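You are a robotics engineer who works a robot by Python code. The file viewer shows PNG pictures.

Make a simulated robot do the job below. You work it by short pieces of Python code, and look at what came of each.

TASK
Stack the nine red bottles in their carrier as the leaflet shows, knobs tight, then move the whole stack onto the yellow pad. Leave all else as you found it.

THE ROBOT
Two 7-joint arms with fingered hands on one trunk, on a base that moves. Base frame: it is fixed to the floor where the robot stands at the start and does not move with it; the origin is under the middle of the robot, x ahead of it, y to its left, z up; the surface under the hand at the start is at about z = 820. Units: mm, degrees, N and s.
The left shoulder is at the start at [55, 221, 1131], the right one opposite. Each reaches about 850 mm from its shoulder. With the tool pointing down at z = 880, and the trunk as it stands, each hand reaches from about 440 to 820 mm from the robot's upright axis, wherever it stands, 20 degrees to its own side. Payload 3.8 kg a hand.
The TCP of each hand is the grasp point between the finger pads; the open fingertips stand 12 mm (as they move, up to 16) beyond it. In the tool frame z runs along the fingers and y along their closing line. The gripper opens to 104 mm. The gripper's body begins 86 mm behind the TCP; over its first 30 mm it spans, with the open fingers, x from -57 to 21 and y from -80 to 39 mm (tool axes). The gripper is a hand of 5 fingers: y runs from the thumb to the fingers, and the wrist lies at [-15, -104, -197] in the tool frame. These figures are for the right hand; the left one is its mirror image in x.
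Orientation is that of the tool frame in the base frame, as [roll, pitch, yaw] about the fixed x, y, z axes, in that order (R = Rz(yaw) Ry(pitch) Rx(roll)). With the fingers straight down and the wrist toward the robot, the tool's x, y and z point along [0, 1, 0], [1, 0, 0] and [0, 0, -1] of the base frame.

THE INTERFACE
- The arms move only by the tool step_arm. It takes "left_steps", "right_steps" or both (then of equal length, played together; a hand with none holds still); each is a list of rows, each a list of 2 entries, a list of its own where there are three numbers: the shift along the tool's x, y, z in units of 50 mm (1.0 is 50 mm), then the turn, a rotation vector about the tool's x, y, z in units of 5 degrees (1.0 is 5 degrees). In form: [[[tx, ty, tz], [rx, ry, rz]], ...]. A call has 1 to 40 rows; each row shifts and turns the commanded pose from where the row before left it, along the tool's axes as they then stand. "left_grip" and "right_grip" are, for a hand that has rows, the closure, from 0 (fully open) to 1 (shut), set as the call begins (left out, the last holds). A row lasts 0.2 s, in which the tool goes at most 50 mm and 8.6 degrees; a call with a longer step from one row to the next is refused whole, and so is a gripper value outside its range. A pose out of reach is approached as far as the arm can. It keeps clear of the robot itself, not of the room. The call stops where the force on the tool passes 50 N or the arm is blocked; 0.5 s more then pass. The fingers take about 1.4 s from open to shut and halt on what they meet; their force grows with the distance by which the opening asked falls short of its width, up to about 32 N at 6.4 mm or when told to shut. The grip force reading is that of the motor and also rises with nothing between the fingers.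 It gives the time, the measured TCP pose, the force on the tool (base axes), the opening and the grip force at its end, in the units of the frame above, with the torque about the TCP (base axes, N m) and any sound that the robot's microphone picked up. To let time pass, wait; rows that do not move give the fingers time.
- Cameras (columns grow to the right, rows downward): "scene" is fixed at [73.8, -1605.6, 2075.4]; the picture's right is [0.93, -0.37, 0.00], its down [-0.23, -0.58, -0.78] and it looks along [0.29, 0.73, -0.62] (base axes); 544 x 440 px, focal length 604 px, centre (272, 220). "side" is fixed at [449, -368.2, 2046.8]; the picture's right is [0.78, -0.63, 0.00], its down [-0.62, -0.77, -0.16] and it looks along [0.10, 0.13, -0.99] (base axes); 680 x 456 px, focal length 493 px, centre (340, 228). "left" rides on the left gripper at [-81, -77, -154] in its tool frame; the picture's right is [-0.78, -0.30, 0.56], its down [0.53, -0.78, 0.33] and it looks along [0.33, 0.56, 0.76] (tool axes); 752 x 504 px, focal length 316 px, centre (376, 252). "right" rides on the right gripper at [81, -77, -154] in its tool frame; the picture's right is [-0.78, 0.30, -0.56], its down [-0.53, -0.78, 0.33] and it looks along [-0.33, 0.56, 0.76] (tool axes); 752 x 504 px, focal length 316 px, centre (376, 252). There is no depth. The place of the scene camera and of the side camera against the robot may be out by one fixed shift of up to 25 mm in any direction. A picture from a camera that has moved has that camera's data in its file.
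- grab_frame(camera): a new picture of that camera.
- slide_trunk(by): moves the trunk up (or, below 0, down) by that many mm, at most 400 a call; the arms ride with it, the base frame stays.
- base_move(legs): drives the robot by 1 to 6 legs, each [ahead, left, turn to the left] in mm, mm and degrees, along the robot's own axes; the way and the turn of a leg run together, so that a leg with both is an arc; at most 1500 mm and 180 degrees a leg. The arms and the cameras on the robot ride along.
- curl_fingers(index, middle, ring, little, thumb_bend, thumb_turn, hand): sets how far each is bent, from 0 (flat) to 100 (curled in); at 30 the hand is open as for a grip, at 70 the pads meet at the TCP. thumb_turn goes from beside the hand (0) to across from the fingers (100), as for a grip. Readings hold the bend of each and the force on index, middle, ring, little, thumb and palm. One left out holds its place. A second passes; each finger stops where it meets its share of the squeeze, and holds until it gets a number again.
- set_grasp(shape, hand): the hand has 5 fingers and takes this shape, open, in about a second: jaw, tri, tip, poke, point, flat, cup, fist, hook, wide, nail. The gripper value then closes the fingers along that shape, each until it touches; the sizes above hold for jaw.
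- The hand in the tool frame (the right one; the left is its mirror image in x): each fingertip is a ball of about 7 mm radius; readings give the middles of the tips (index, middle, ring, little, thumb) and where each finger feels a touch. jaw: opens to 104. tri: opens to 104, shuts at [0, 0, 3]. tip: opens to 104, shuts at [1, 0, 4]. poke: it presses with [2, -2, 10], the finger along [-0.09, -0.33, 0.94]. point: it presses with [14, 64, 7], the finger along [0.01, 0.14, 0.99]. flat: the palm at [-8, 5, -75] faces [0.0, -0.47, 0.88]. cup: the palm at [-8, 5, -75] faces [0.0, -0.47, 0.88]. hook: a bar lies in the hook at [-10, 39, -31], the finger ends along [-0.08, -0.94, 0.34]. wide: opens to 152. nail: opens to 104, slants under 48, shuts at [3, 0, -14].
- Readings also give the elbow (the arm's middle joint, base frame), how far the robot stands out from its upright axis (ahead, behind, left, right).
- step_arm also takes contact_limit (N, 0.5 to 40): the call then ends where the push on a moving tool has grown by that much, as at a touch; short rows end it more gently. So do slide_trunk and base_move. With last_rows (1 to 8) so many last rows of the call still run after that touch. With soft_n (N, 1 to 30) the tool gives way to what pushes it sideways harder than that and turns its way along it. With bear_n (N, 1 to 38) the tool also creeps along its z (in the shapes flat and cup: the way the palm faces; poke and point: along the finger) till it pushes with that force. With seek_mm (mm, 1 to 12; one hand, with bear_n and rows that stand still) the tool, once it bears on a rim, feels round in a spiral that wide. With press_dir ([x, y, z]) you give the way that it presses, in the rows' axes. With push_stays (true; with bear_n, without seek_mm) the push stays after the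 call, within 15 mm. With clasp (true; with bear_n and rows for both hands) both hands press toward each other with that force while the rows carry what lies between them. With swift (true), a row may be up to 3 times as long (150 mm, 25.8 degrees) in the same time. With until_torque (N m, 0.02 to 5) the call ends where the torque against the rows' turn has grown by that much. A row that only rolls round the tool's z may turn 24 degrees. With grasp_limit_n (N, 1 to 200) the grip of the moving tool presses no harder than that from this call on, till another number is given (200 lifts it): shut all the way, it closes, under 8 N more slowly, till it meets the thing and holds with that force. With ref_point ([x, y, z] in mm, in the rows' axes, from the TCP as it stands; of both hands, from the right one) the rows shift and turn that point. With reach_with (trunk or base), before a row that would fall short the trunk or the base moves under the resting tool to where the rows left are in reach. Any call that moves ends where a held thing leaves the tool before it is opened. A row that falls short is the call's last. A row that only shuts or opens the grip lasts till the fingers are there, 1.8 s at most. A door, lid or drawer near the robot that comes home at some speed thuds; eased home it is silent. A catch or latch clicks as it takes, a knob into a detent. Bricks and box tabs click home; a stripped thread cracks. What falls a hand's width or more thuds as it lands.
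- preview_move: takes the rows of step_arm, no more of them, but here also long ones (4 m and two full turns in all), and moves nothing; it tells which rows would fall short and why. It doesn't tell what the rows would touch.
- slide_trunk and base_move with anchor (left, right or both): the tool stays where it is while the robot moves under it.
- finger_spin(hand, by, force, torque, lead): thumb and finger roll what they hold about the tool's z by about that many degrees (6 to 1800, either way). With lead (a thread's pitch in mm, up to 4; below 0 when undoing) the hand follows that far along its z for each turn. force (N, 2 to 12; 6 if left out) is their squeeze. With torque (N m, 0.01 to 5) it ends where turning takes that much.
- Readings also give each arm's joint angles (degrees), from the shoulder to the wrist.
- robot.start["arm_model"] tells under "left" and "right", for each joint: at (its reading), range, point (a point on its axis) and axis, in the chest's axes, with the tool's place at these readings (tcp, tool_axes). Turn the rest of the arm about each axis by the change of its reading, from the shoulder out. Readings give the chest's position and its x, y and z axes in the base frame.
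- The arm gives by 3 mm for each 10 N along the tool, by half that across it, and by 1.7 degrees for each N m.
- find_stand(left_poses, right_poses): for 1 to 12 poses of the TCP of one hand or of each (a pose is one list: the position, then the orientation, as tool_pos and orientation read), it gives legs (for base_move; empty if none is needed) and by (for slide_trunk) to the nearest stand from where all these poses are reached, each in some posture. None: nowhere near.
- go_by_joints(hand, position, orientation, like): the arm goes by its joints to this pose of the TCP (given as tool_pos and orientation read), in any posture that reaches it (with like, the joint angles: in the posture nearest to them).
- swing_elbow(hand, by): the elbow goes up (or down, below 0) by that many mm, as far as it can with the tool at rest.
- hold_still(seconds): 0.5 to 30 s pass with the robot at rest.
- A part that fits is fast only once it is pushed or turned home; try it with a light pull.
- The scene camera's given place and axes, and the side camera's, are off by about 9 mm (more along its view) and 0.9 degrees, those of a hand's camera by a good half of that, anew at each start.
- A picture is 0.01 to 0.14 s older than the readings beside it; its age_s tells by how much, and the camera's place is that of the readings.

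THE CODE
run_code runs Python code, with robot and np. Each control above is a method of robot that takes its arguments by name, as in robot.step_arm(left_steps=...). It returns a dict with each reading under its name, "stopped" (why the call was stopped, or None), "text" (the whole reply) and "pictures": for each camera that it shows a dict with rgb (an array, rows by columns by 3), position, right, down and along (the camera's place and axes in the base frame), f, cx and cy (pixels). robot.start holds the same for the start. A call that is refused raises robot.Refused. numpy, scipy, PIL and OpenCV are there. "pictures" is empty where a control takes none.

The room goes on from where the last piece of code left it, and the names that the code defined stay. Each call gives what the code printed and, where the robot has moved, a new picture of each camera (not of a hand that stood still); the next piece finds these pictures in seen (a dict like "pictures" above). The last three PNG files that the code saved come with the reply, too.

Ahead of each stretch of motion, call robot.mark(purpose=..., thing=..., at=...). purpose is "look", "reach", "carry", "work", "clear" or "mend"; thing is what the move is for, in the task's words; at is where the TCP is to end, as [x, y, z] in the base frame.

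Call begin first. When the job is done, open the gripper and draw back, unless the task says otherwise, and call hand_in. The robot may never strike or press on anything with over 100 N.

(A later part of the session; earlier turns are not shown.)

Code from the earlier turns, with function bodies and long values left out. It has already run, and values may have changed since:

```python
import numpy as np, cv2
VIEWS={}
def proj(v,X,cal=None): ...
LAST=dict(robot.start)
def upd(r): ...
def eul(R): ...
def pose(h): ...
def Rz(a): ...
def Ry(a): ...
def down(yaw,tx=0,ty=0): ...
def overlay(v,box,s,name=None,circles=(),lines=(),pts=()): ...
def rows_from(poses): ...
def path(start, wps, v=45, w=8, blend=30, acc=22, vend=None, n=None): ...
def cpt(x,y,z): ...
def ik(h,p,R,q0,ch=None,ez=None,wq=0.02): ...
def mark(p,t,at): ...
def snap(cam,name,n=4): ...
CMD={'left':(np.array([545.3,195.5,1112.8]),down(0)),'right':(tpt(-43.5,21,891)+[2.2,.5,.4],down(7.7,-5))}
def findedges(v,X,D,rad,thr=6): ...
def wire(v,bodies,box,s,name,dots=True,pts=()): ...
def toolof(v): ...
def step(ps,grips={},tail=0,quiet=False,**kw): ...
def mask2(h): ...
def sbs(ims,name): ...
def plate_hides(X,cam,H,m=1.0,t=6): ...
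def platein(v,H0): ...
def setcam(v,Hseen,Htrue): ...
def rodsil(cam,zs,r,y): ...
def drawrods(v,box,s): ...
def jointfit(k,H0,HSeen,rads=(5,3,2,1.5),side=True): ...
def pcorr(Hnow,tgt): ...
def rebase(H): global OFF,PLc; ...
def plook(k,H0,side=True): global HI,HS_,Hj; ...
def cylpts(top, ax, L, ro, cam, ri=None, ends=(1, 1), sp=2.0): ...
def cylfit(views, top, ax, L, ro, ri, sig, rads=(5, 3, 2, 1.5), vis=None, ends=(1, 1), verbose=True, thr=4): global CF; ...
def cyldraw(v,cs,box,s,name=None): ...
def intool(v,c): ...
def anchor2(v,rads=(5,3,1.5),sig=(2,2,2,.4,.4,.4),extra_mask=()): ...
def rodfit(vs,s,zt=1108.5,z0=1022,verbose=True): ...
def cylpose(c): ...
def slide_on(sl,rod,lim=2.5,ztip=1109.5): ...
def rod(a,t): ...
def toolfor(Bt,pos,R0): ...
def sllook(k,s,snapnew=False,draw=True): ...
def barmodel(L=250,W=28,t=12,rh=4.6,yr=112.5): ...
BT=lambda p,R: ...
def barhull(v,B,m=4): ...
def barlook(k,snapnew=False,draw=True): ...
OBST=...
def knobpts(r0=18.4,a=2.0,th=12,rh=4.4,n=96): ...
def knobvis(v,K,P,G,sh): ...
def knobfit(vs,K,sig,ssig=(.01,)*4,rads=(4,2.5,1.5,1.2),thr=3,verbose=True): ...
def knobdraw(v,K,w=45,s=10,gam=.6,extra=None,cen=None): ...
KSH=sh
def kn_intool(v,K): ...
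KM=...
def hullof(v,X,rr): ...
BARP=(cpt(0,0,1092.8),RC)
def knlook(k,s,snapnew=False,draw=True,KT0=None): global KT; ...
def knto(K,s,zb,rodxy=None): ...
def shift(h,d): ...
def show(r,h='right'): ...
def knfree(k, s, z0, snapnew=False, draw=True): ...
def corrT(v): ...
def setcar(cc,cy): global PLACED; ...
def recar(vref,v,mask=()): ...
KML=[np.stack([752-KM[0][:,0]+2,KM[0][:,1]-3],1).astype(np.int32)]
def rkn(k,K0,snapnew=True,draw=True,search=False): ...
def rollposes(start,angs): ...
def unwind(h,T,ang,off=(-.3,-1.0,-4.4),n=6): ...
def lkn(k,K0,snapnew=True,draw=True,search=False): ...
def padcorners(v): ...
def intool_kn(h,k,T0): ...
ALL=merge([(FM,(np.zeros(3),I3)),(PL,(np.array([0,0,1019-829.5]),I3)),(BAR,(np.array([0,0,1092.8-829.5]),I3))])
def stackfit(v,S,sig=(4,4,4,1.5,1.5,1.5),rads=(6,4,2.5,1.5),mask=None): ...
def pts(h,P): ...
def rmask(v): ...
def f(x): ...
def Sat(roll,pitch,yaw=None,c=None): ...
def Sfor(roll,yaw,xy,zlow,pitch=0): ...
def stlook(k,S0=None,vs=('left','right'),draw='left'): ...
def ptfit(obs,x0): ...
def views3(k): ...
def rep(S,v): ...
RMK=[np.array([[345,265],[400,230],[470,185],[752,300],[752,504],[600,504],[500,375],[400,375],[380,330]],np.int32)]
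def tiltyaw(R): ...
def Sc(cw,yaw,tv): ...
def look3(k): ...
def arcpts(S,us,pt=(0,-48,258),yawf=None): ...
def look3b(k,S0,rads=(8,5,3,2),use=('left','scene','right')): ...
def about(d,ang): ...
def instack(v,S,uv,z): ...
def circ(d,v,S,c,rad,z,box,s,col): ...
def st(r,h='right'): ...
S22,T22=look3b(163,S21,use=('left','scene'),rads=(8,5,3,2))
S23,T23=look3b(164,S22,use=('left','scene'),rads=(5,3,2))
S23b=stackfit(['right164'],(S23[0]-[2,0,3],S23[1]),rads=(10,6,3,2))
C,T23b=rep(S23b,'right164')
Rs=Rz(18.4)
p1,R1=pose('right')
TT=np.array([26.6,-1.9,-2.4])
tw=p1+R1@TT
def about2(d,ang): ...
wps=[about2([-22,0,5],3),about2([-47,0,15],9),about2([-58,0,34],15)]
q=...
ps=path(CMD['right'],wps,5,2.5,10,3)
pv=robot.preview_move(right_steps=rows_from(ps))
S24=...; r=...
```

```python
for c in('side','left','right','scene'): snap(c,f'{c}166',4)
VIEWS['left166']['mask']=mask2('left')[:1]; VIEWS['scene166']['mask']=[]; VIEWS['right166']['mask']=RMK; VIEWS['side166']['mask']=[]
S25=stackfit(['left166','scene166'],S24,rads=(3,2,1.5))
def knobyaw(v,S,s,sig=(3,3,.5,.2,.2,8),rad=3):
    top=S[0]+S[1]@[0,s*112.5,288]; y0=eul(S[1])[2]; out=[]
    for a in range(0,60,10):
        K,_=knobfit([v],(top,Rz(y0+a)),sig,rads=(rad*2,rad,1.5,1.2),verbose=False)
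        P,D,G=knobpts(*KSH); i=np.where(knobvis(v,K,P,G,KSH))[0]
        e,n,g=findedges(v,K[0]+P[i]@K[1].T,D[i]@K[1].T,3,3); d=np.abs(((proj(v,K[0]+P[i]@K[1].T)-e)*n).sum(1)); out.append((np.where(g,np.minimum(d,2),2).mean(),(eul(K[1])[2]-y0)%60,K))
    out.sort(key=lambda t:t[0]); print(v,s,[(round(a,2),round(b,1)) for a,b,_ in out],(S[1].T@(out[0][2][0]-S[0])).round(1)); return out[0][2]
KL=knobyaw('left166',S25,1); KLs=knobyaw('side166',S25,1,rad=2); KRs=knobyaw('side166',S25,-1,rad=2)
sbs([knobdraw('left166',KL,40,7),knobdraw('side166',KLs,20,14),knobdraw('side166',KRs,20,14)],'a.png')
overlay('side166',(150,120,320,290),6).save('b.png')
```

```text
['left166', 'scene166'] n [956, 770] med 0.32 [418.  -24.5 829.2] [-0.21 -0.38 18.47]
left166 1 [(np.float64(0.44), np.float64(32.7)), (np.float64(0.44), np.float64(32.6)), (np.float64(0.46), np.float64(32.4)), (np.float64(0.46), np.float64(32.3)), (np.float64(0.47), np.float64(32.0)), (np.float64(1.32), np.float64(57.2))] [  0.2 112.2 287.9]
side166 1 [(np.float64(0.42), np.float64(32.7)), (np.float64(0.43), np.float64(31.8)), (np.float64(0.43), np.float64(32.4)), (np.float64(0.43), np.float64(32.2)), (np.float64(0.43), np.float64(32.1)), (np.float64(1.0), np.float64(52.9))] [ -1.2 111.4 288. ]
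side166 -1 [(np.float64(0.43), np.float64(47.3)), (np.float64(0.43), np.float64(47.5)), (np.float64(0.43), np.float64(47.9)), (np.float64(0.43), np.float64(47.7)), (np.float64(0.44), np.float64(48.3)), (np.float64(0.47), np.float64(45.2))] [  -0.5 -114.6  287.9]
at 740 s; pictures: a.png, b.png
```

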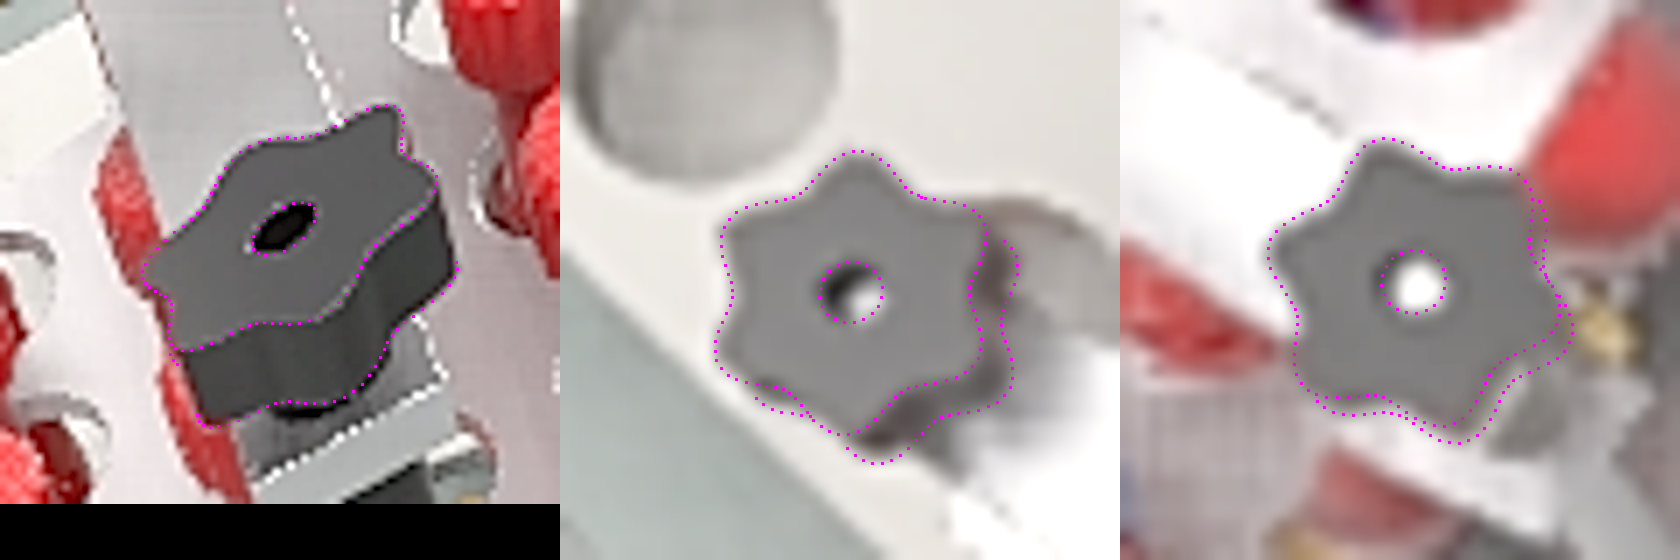

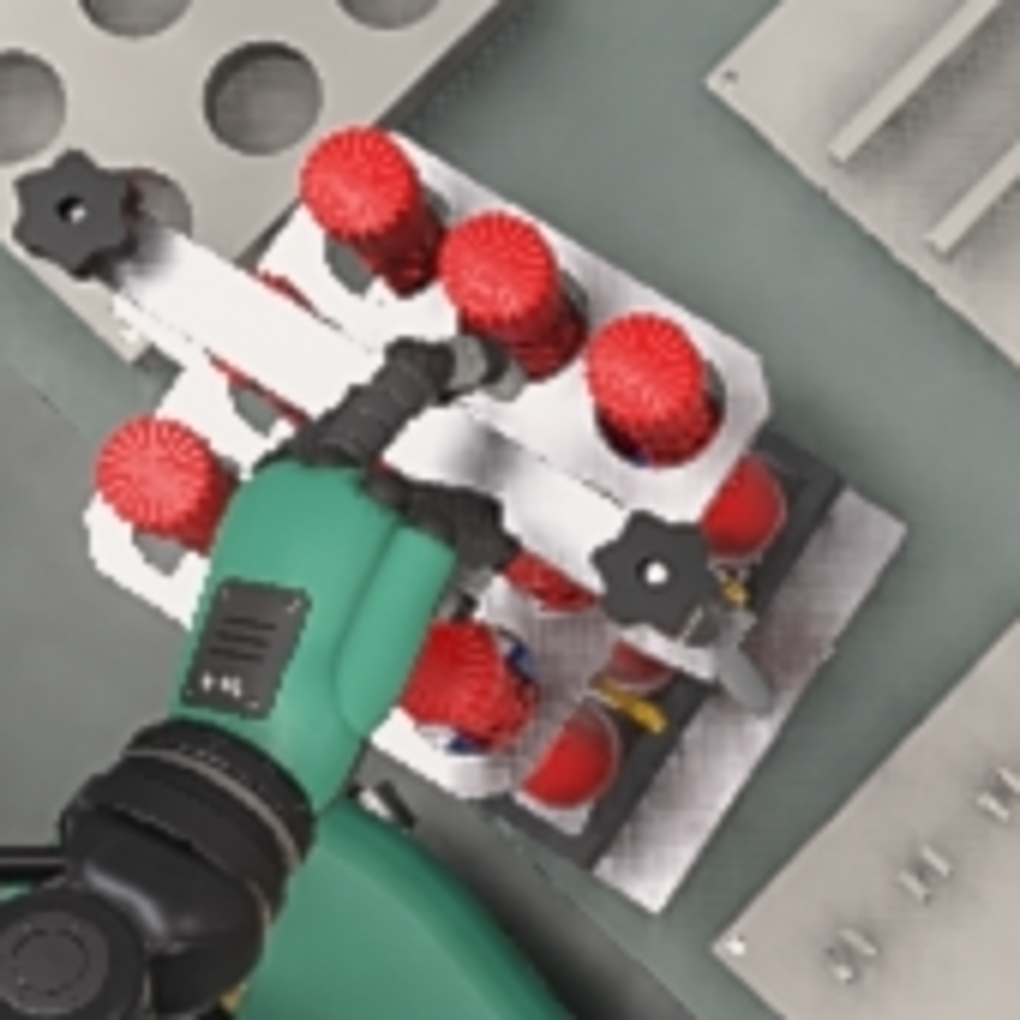

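```python
print({h:np.round([j['range'] for j in robot.start['arm_model'][h]['joints']]).tolist() if 'joints' in robot.start['arm_model'][h] else robot.start['arm_model'][h].keys() for h in('left','right')})
kr=S25[0]+S25[1]@[0,-112.5,288]; kl=S25[0]+S25[1]@[0,112.5,288]; print(kr,kl)
q=np.array(LAST['right_joint angles'])
for p,y in [((425,-100,1165),55),(kr+[0,0,35],96),(kr,96),(kr,70),(kr,45),(kr,20),(kr,0)]:
    q,e=ik('right',np.array(p,float),down(y),q); print('R',y,q.round(0),round(e,1))
q=np.array(LAST['left_joint angles'])
for p,y in [(kl+[0,0,35],-39),(kl,-39),(kl,-65),(kl,-90),(kl,-100)]:
    q,e=ik('left',np.array(p,float),down(y),q); print('L',y,q.round(0),round(e,1))
print(LAST['left_finger_gap'],LAST['left_fingertips'])
```

```text
{'left': dict_keys(['at', 'range', 'point', 'axis', 'slides', 'tcp', 'tool_axes']), 'right': dict_keys(['at', 'range', 'point', 'axis', 'slides', 'tcp', 'tool_axes'])}
[ 451.53 -130.83 1117.61] [ 380.27   82.58 1116.78]
R 55 [ 95.  44. -73. 117.  88. -71.  20.] 0.0
R 96 [ 85.  39. -64.  96. 109. -82. -38.] 0.0
R 96 [ 81.  40. -65.  98. 107. -79. -39.] 0.0
R 70 [ 81.  46. -66. 110.  93. -70.  -8.] 0.0
R 45 [ 82.  47. -68. 119.  75. -72.  25.] 0.0
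R 20 [ 84.  43. -70. 123.  61. -85.  56.] 0.0
R 0 [ 86.  37. -72. 122.  55. -98.  77.] 0.0
L -39 [ 68.  74. -44. 136.  88. -75.  21.] 0.0
L -39 [ 64.  77. -47. 138.  84. -70.  21.] 0.0
L -65 [ 61.  74. -44. 129. 101. -71. -13.] 0.0
L -90 [ 62.  65. -44. 119. 111. -82. -39.] 0.0
L -100 [ 63.  62. -45. 115. 113. -88. -48.] 0.0
50.1 [[0.1, 33.0, 4.4], [9.3, -3.4, -46.9], [25.4, -7.0, -55.7], [36.5, -7.4, -60.9], [-0.5, -34.0, 2.8]]
at 740 s; pictures: none, as the robot has not moved
```

```python
print({h:np.round(robot.start['arm_model'][h]['range']).tolist() for h in('left','right')})
setcar([418.0,-24.5],18.47); print(cpt(0,112.5,1117.5),BARP, [o[0] for o in OBST])
p0,R0=CMD['right']
wr=[(p0+[2,-3,40],R0),(np.array([432,-108,1170.]),down(65)),(kr+[0,0,45],down(96))]
ps=path(CMD['right'],wr,30,7,25,12); 
for p,R in ps: 
    tp=p+np.array(LAST['right_fingertips'])@R.T; L=(tp-S25[0])@S25[1]+[0,0,829.5]; print(L[[0,1,4]].round(0).tolist())
print(robot.preview_move(right_steps=rows_from(ps))['text'][:200])
```

```text
{'left': [[-66.0, 170.0], [-23.0, 147.0], [-147.0, 147.0], [2.0, 144.0], [-164.0, 164.0], [-115.0, 115.0], [-172.0, 172.0]], 'right': [[-66.0, 170.0], [-23.0, 147.0], [-147.0, 147.0], [2.0, 144.0], [-164.0, 164.0], [-115.0, 115.0], [-172.0, 172.0]]}
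[ 382.36   82.21 1117.5 ] (array([ 418. ,  -24.5, 1092.8]), array([[ 0.95, -0.32,  0.  ],
       [ 0.32,  0.95,  0.  ],
       [ 0.  ,  0.  ,  1.  ]])) ['c1-1', 'c0-1', 'c-1-1', 'c10', 'c00', 'c-10', 'c11', 'c01', 'c-11', 'sl1', 'sl-1', 'bar', 'plR', 'plRe', 'plL', 'knL']
[[23.0, -25.0, 1109.0], [28.0, -40.0, 1115.0], [-31.0, -28.0, 1087.0]]
[[23.0, -26.0, 1117.0], [28.0, -40.0, 1123.0], [-31.0, -28.0, 1095.0]]
[[23.0, -28.0, 1136.0], [29.0, -42.0, 1142.0], [-31.0, -30.0, 1113.0]]
[[24.0, -30.0, 1151.0], [31.0, -44.0, 1156.0], [-31.0, -34.0, 1130.0]]
[[25.0, -32.0, 1153.0], [33.0, -46.0, 1158.0], [-31.0, -40.0, 1138.0]]
[[25.0, -34.0, 1156.0], [34.0, -48.0, 1159.0], [-32.0, -46.0, 1146.0]]
[[24.0, -37.0, 1159.0], [35.0, -50.0, 1161.0], [-32.0, -52.0, 1154.0]]
[[24.0, -39.0, 1162.0], [35.0, -51.0, 1163.0], [-32.0, -58.0, 1162.0]]
[[22.0, -42.0, 1165.0], [34.0, -53.0, 1165.0], [-32.0, -65.0, 1169.0]]
[[20.0, -44.0, 1165.0], [33.0, -54.0, 1165.0], [-31.0, -72.0, 1171.0]]
[[17.0, -47.0, 1164.0], [31.0, -56.0, 1163.0], [-31.0, -81.0, 1170.0]]
[[14.0, -51.0, 1162.0], [29.0, -57.0, 1162.0], [-30.0, -90.0, 1168.0]]
[[10.0, -55.0, 1161.0], [26.0, -60.0, 1160.0], [-28.0, -99.0, 1166.0]]
[[8.0, -58.0, 1160.0], [24.0, -62.0, 1159.0], [-27.0, -105.0, 1165.0]]
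[[7.0, -60.0, 1159.0], [23.0, -63.0, 1159.0], [-27.0, -107.0, 1165.0]]
every row is in reach
right fingertips at the last pose, as now bent (base frame): [[442.0, -79.0, 1158.0], [457.0, -77.0, 1158.0], [477.0, -132.0, 1228.0], [490.0, -131.0, 1233.0], [425.0, -135.0, 11
at 740 s; pictures: scene, side
```

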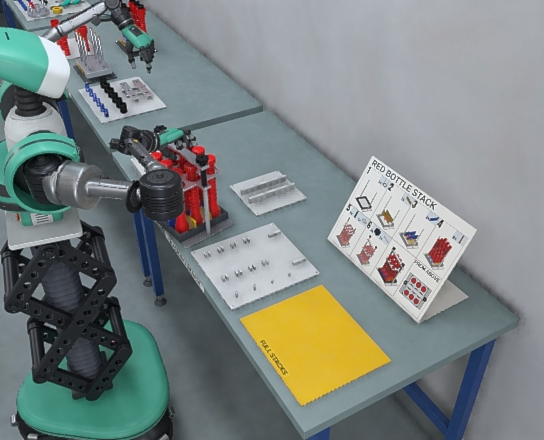

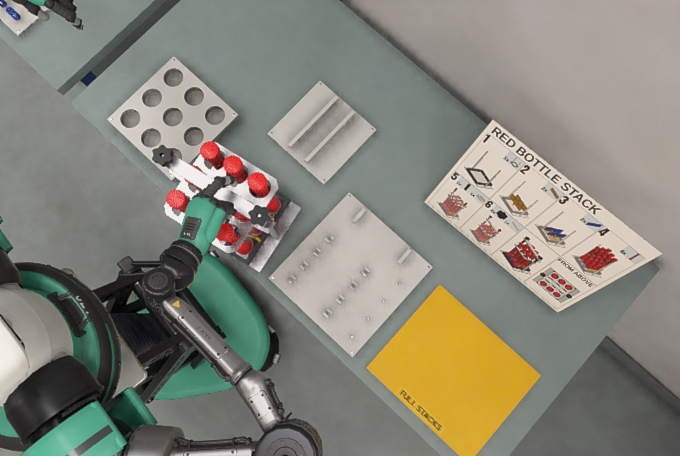

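```python
mark('mend','both knobs: tighten them again',kr+[0,0,-4])
pr=path(CMD['right'],wr,34,8,25,14); n=len(pr)-1
pl=path(CMD['left'],[(np.array([385,150,1178.]),down(-42)),(kl+[0,0,45],down(-39))],40,8,40,14,n=n)
if len(pl)>len(pr): pr=path(CMD['right'],wr,34,8,25,14,n=len(pl)-1)
print(len(pr),len(pl)); pv=robot.preview_move(right_steps=rows_from(pr),left_steps=rows_from(pl)); print(pv['text'][:100])
assert 'would fall short' not in pv['text']
r=step({'right':pr,'left':pl})
r=upd(robot.set_grasp(shape='tip',hand='right')); st(r)
KLk,TL=lkn(167,(cpt(0,112.5,1117.5),Rz(51)),draw=False)
KRk,TR=rkn(167,(cpt(0,-112.5,1117.5),Rz(66)),draw=False)
sbs([knobdraw('left167',KLk,60,6),knobdraw('right167',KRk,60,6)],'a.png');
```

```text
13 13
every row is in reach
left fingertips at the last pose, as now bent (base frame): [[405.0, 62.0, 115
t 743.7 stopped: None
right [452.9, -131.6, 1160.8] [179.7, -0.1, -174.1] F [-0.4, 0.1, -0.1] T [-0.01, -0.01, 0.01] gap 42.6 ff [0.0, 0.0, 0.0, 0.0, 0.0, 0.0] err [ 1.4 -0.8 -1.8] rows 12 q [ 97  42 -79  96 119 -75 -41]
left [378.6, 83.8, 1163.3] [179.9, -0.1, 50.9] F [-1.2, 0.1, -1.0] T [0.02, 0.01, -0.02] gap 50.1 ff [0.1, 0.1, 0.0, 0.0, 0.0, 0.0] err [-1.7  1.2  1.5] rows 12 q [ 62  72 -36 136  88 -79  21]
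744.6 None [452.8, -131.6, 1160.8] [179.7, -0.1, -174.1] F [-0.5, -0.6, 0.5] T [0.01, 0.01, 0.0] [32.0, 92.0, 96.0, 98.0, 33.0, 97.0] [0.0, 0.1, 0.1, 0.1, 0.0, 0.1] [[1.6, 58.0, 2.3], [-9.7, -3.3, -46.0], [-24.3, -7.5, -57.5], [-36.3, -8.2, -64.3], [1.6, -56.0, 3.1]] None
left167 anchor [-1.27 -0.52 -1.06  0.1  -0.2   0.09] n 516 med 0.21
knob [-0.18  0.46  0.72  0.15 -0.19  0.06  0.    0.    0.   -0.  ] n 145 med 0.18 sd [0.2  0.07 0.38 0.27 0.26 0.38]
left knob [  -0.02  113.   1118.22] [-0.  -0.2 51.1] in tool [-1.29  1.45 45.32] [180.    0.2  -0.3]
right167 anchor [-1.91 -2.09 -0.96  0.15 -0.01  0.2 ] n 518 med 0.21
knob [ 0.34  0.13  0.98  0.15 -0.14  0.42  0.    0.   -0.   -0.  ] n 135 med 0.12 sd [0.19 0.21 0.54 0.26 0.27 0.36]
right knob [   0.36 -112.49 1118.48] [-0.1 -0.2 66.4] in tool [ 0.2  -2.92 44.46] [179.8  -0.1 119.4]
at 747 s; pictures: scene, right, left, side, a.png
```

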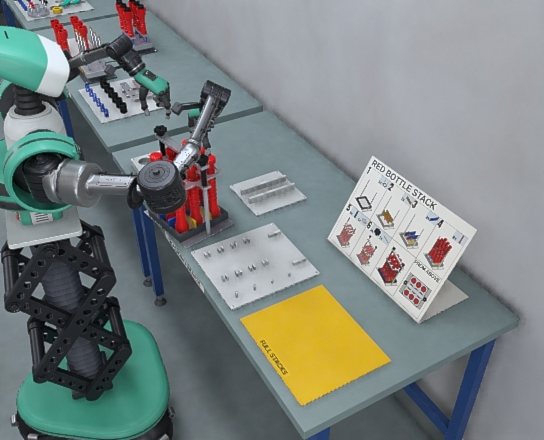

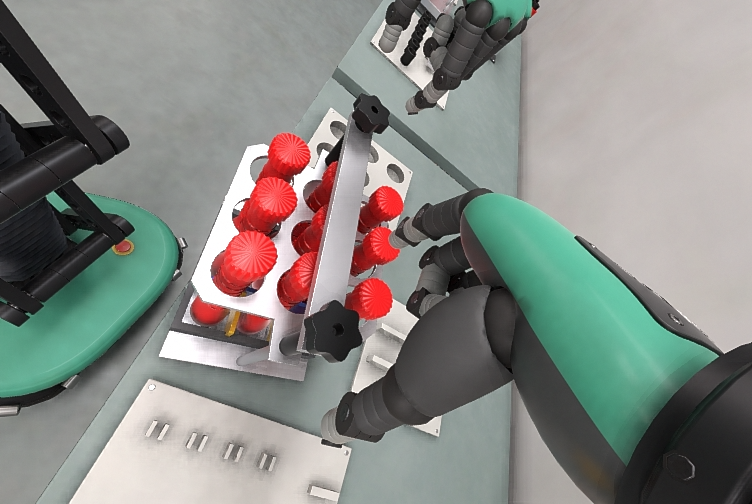

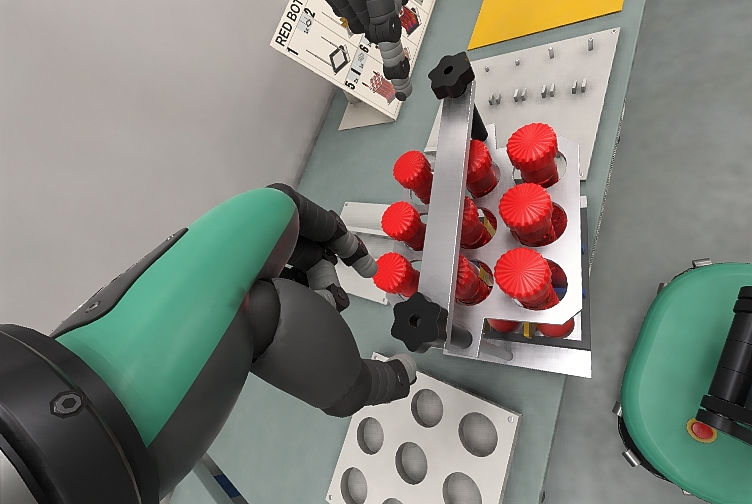

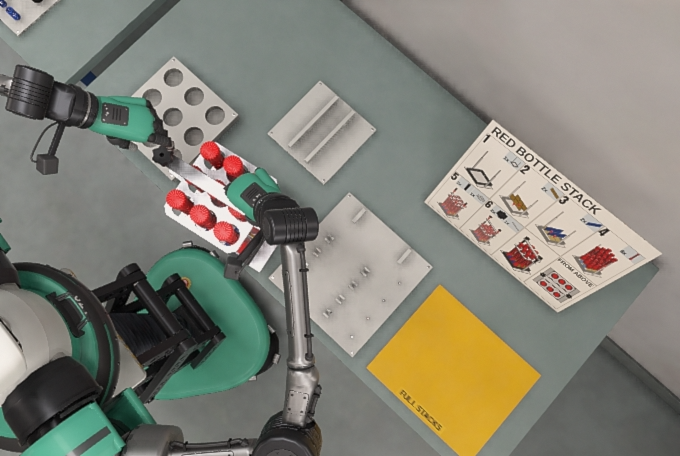

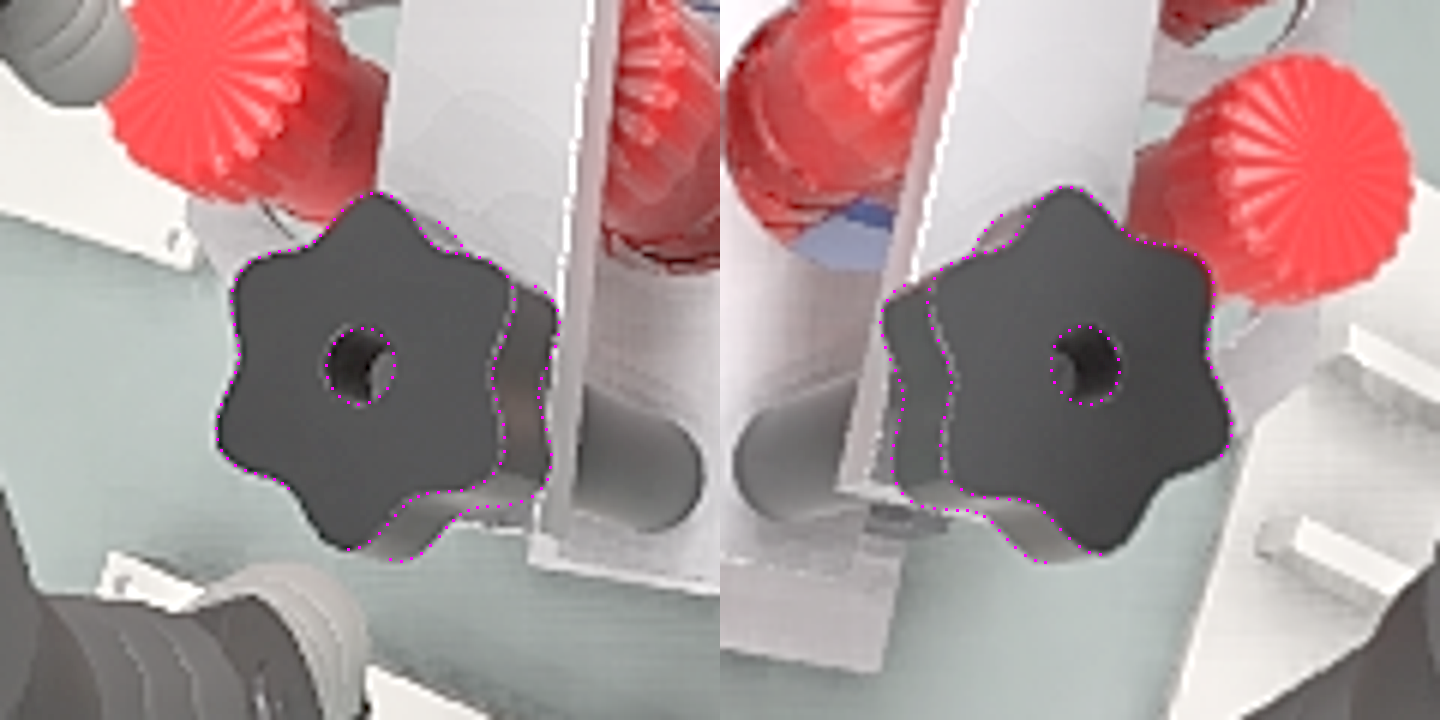

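```python
tg={}
for h,T,off,yaw in (('left',TL,(0,-.5,-4.4),-38.9),('right',TR,(-.3,-1,-4.4),96.4)):
    p,R=pose(h); kc=p+R@T[0]; Rn=down(yaw); tg[h]=(kc-Rn@np.array(off),Rn); print(h,tg[h][0].round(1))
ps={h:path(CMD[h],[(tg[h][0]+[0,0,15],tg[h][1]),tg[h]],12,8,8,5,n=7) for h in tg}
r=step(ps,{'right':0.5},tail=1)
KLk,TL=intool_kn('left',168,(np.array([0,-.5,-4.4]),TL[1])); KRk,TR=intool_kn('right',168,(np.array([-.3,-1,-4.4]),TR[1]))
print(r['left_fingertips'],r['right_fingertips'])
sbs([knobdraw('left168',KLk,70,5),knobdraw('right168',KRk,70,5)],'a.png');
```

```text
left [ 379.5   81.5 1113.4]
right [ 452.4 -133.3 1111.9]
t 751.2 stopped: None
left [378.7, 81.6, 1114.2] [179.9, -0.2, 50.9] F [-0.2, -0.2, -0.8] T [0.05, 0.01, -0.01] gap 50.1 ff [0.0, 0.1, 0.0, 0.0, 0.0, 0.1] err [-0.8  0.1  0.8] rows 7 q [ 60  76 -43 138  83 -71  21]
right [453.2, -134.7, 1110.7] [-179.7, 0.2, -173.7] F [0.0, -0.1, -1.0] T [0.03, -0.01, 0.01] gap 51.0 ff [0.0, 0.0, 0.0, 0.1, 0.1, 0.0] err [ 0.8 -1.4 -1.2] rows 7 q [ 94  43 -83  98 117 -70 -44]
left knob [ 380.1   81.4 1117.1] [-0.1 -0.8 51.3] in tool [ 0.22  0.22 -2.96] [-179.9    0.5   -0.4]
right knob [ 452.5 -133.8 1117.4] [ 1.1  0.7 66.9] in tool [ 0.05 -0.74 -6.56] [-178.5   -0.7  119.5]
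[[0.1, 33.0, 4.4], [9.3, -3.4, -46.9], [25.4, -7.0, -55.7], [36.5, -7.4, -60.9], [-0.5, -34.0, 2.8]] [[-0.7, 33.4, 4.3], [-8.5, -3.9, -47.9], [-24.2, -6.9, -54.8], [-36.7, -7.5, -61.5], [-0.4, -34.0, 2.8]]
at 751 s; pictures: scene, right, left, side, a.png
```

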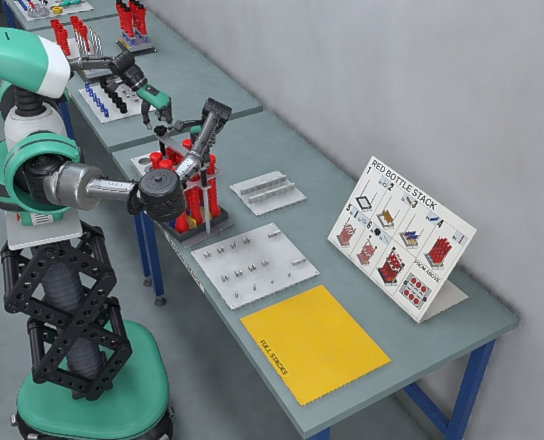

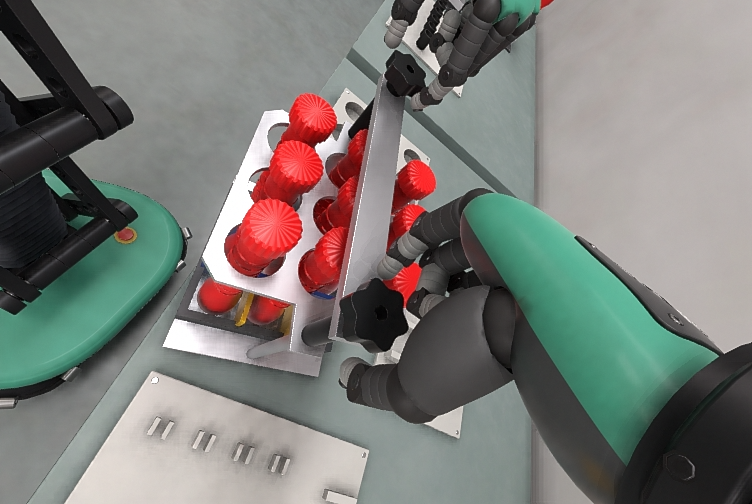

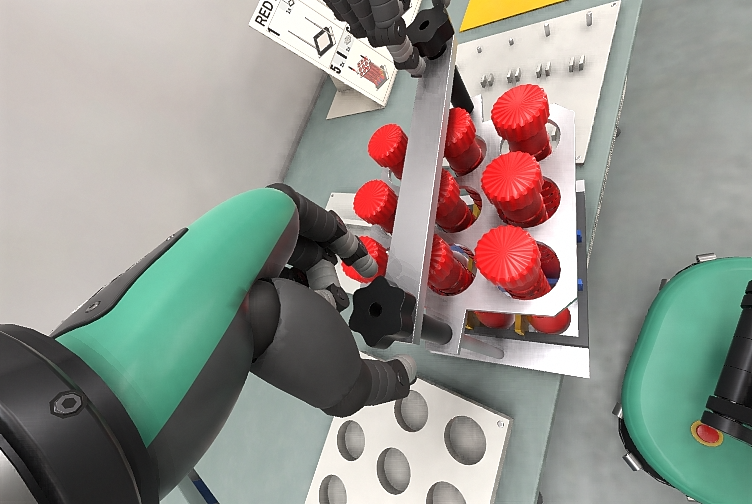

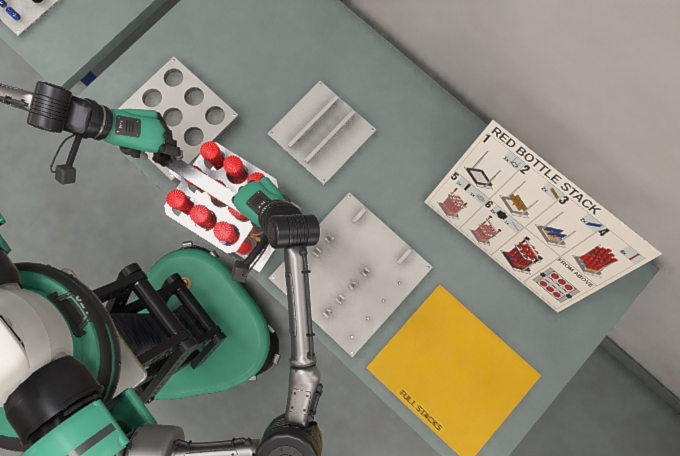

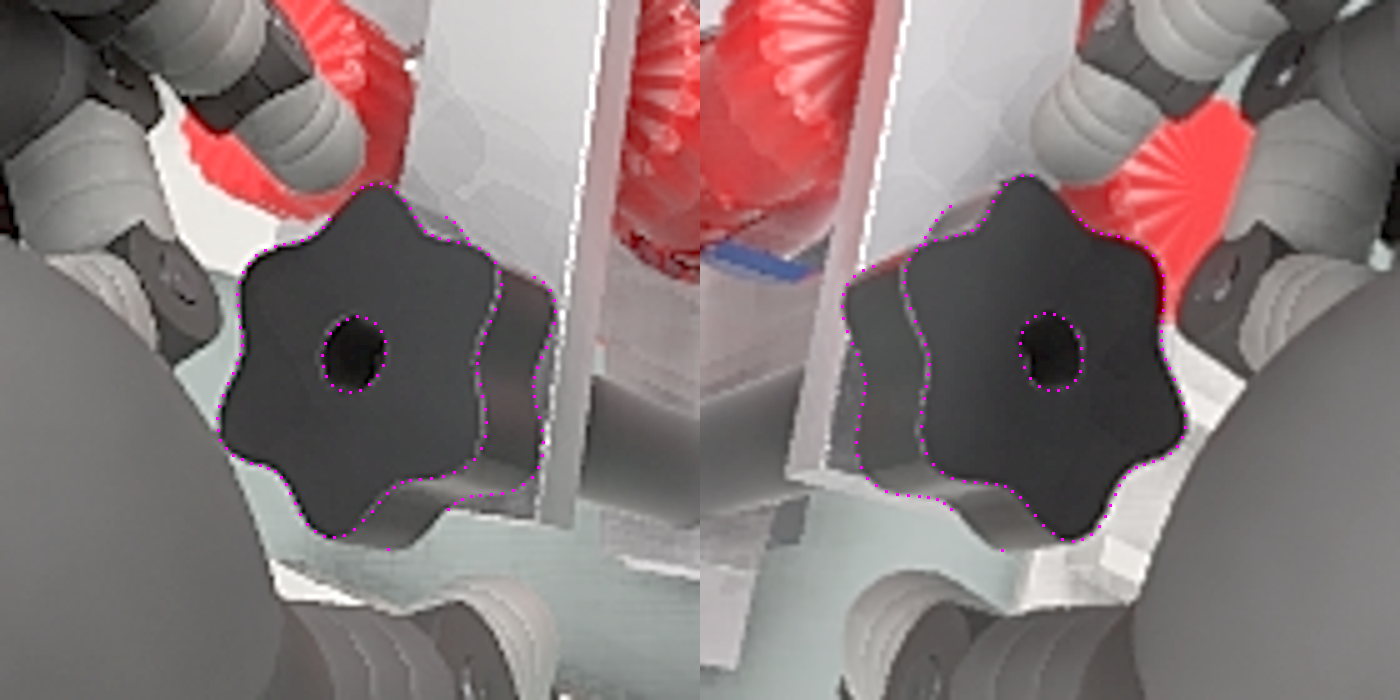

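```python
dz={'left':-0.8,'right':1.8}
ps={h:[CMD[h]]+[(CMD[h][0]+[0,0,dz[h]*u],CMD[h][1]) for u in(.5,1,1,1,1,1)] for h in dz}
r=step(ps,{'left':1,'right':1},grasp_limit_n=30)
KLk,TL=intool_kn('left',169,TL); KRk,TR=intool_kn('right',169,TR)
print(r['left_fingertips'],r['right_fingertips'])
sbs([knobdraw('left169',KLk,70,5),knobdraw('right169',KRk,70,5)],'a.png');
```

```text
t 754.1 stopped: None
left [378.1, 81.2, 1113.2] [179.9, -0.1, 50.9] F [-1.8, -0.9, 1.8] T [-0.01, -0.01, -0.03] gap 25.8 ff [28.8, 0.0, 0.0, 0.0, 29.4, 0.0] err [-1.4 -0.3  0.6] rows 6 q [ 60  76 -43 138  83 -70  21]
right [451.8, -134.7, 1110.6] [-179.8, 0.2, -173.7] F [0.1, 0.2, -1.2] T [0.01, -0.02, 0.0] gap 28.4 ff [26.3, 0.0, 0.1, 0.0, 26.5, 0.1] err [-0.6 -1.4 -3.1] rows 6 q [ 94  44 -83  98 117 -71 -44]
left knob [ 379.2   80.9 1118.7] [ 0.  -0.3 52.1] in tool [ 0.13  0.39 -4.  ] [-179.8   -0.    -1.3]
right knob [ 451.6 -134.  1118.2] [ 0.9  1.1 66.7] in tool [ 0.27  0.28 -5.74] [-178.8   -1.1  119.6]
[[1.7, 22.8, 4.3], [8.6, -1.5, -58.6], [26.2, -4.3, -66.4], [36.5, -4.9, -70.9], [-0.8, -20.9, 2.6]] [[0.3, 23.0, 3.7], [-7.9, -3.8, -59.4], [-25.2, -4.6, -64.9], [-37.1, -6.2, -70.4], [0.2, -21.3, 2.1]]
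at 754 s; pictures: scene, right, left, side, a.png
```

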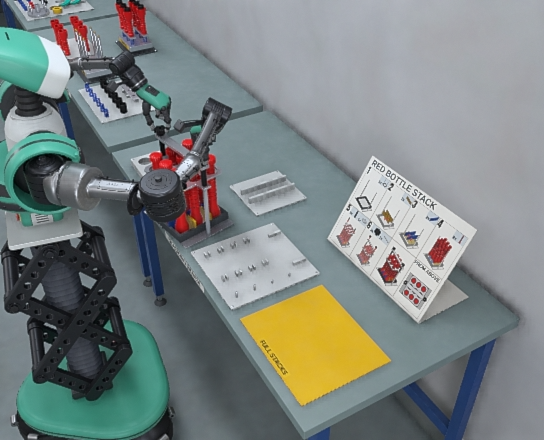

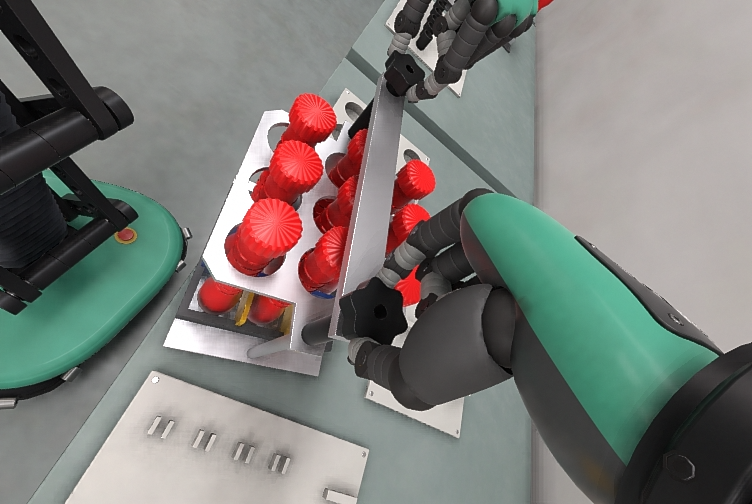

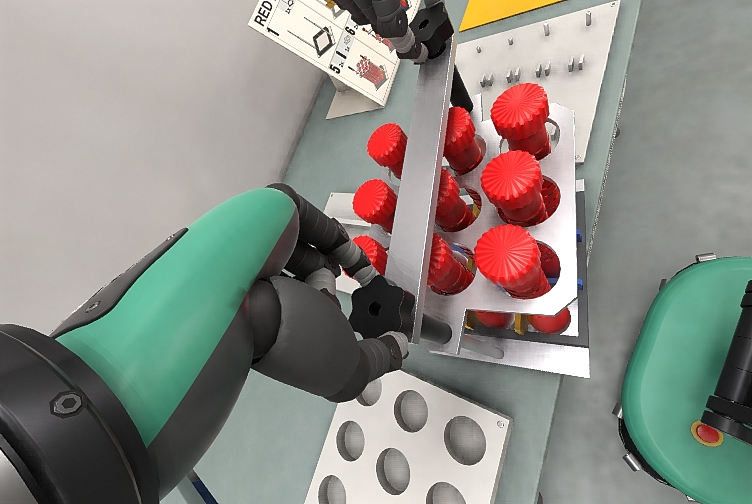

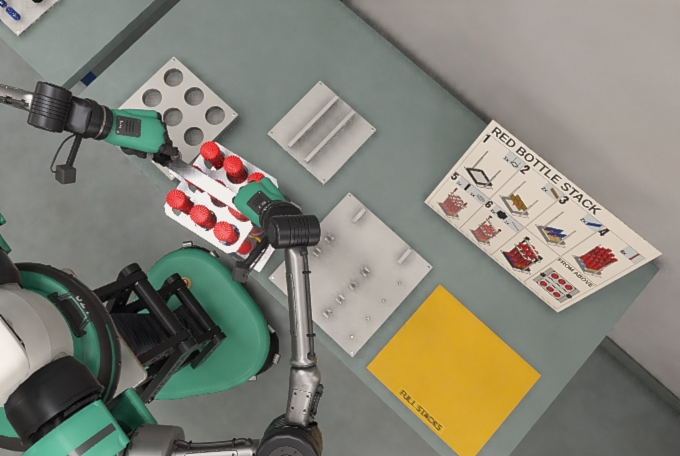

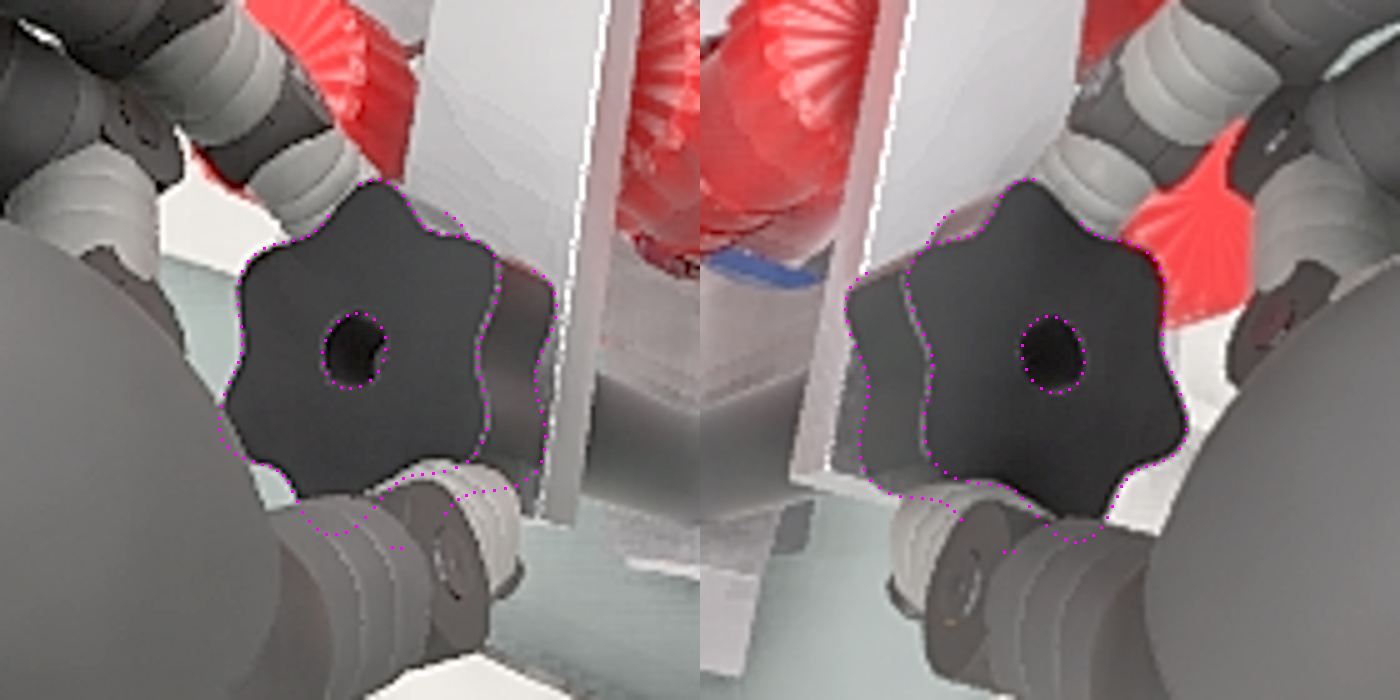

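```python
mark('mend','right knob: tighten it again',pose('right')[0])
p,R=CMD['right']; pe=pose('right')[0]
angs=[3,5,6,6,6,6,6,5,5,4,4,4,4,3,3,3,3,3,3,3,3]
cum=np.cumsum(angs); ps=[CMD['right']]+[(p+(pe-p)*np.array([.5,.5,.6])*min(1,c/25),R@Rz(c)) for c in cum]
r=step({'right':ps},until_torque=0.9)
print(r['left_ft_force'],r['left_torque'])
KRk,TR2=intool_kn('right',170,(TR[0],Rz(-20)@TR[1])); KLk,TL=intool_kn('left',170,TL)
snap('side','side170',2)
sbs([knobdraw('left170',KLk,70,5),knobdraw('right170',KRk,70,5)],'a.png'); print(r['right_fingertips'])
```

```text
t 756.9 stopped: stopped in row 8 (right hand): the torque grew by the amount asked; the commanded pose is now the measured one
right [449.5, -131.0, 1111.9] [179.4, -0.5, 148.9] F [-1.3, 0.3, 0.2] T [0.09, 0.06, 0.76] gap 26.1 ff [39.2, 0.0, 0.1, 0.0, 38.9, 0.0] err [-2.6  3.   0.1] rows 21 q [ 99  51 -89 115  93 -57   6]
[0.3, -0.9, 0.8] [0.0, -0.01, 0.03]
right knob [ 449.  -132.2 1121.1] [ 0.6 -1.6 50.6] in tool [-0.73 -2.   -9.67] [-179.9    1.    98.4]
left knob [ 380.5   81.4 1117. ] [ 1.1  0.3 52.7] in tool [ 0.23  0.5  -4.19] [-178.8   -0.5   -1.8]
[[4.0, 19.8, 3.0], [-7.9, -3.8, -59.4], [-24.3, -3.7, -64.4], [-37.1, -6.2, -70.4], [-13.7, -21.1, 0.9]]
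at 757 s; pictures: scene, right, side, a.png
```

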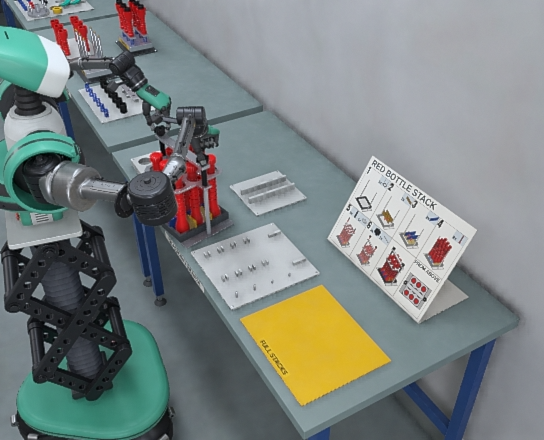

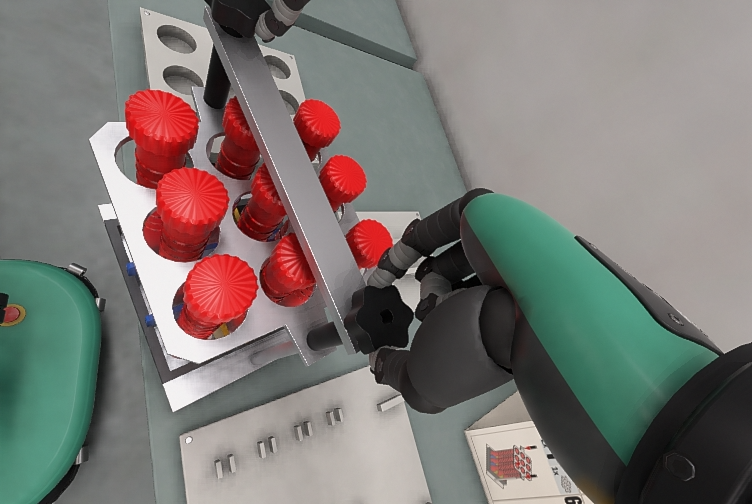

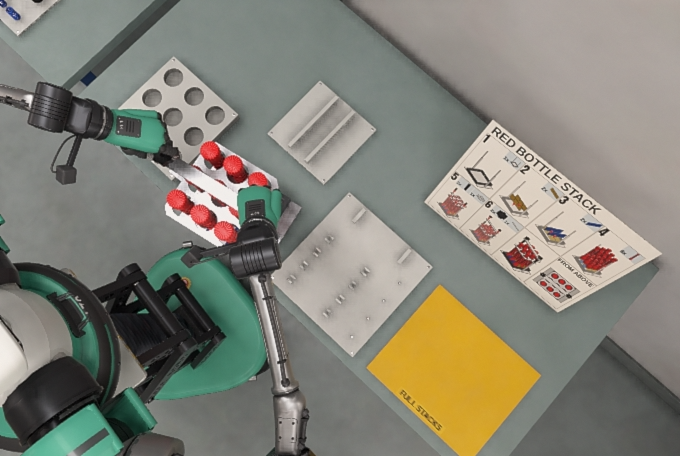

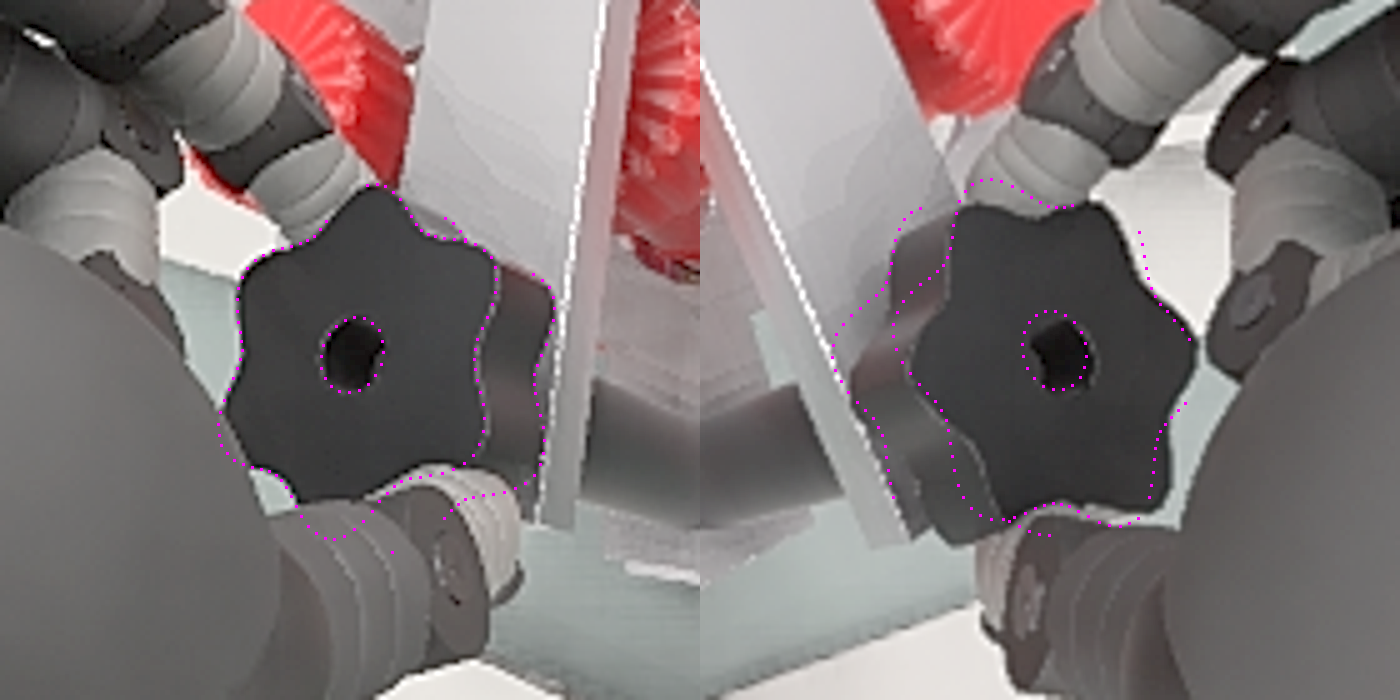

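```python
def knsearch(h,v,c0,S=None):
    VIEWS[v]['mask']=KM if h=='right' else KML; p,R=toolof(v); out=[]
    for a in range(0,60,6):
        K,_=knobfit([v],(p+R@np.array(c0,float),Rz(a)),(2,2,1,.5,.5,5),rads=(5,3,2,1.2),verbose=False)
        P,D,G=knobpts(*KSH); i=np.where(knobvis(v,K,P,G,KSH))[0]
        e,n,g=findedges(v,K[0]+P[i]@K[1].T,D[i]@K[1].T,3,3); d=np.abs(((proj(v,K[0]+P[i]@K[1].T)-e)*n).sum(1)); out.append((np.where(g,np.minimum(d,2),2).mean(),K))
    out.sort(key=lambda t:t[0]); K=out[0][1]; T=kn_intool(v,K)
    print(h,'score',round(out[0][0],2),'knob',K[0].round(1),'yaw mod60',round(eul(K[1])[2]%60,1),'in tool',T[0].round(1)); return K,T
KRk,TR2=knsearch('right','right170',(-2,-2,-5))
VIEWS['left170']['mask']=mask2('left')[:1]+KML; VIEWS['right170']['mask']=mask2('right')[:1]+KM
S26=stackfit(['left170','right170'],(S25[0]-[0,0,1],S25[1]),rads=(5,3,2))
print('rel',(eul(KRk[1])[2]-eul(S26[1])[2])%60)
VIEWS['right170']['mask']=KM; knobdraw('right170',KRk,70,7).save('a.png')
```

```text
right score 0.41 knob [ 452.8 -132.5 1117.3] yaw mod60 1.1 in tool [-4.3 -0.4 -5.9]
['left170', 'right170'] n [831, 760] med 0.45 [417.6 -25.3 828.3] [-0.03 -0.09 18.79]
rel 42.311971800007626
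at 757 s; pictures: a.png
```

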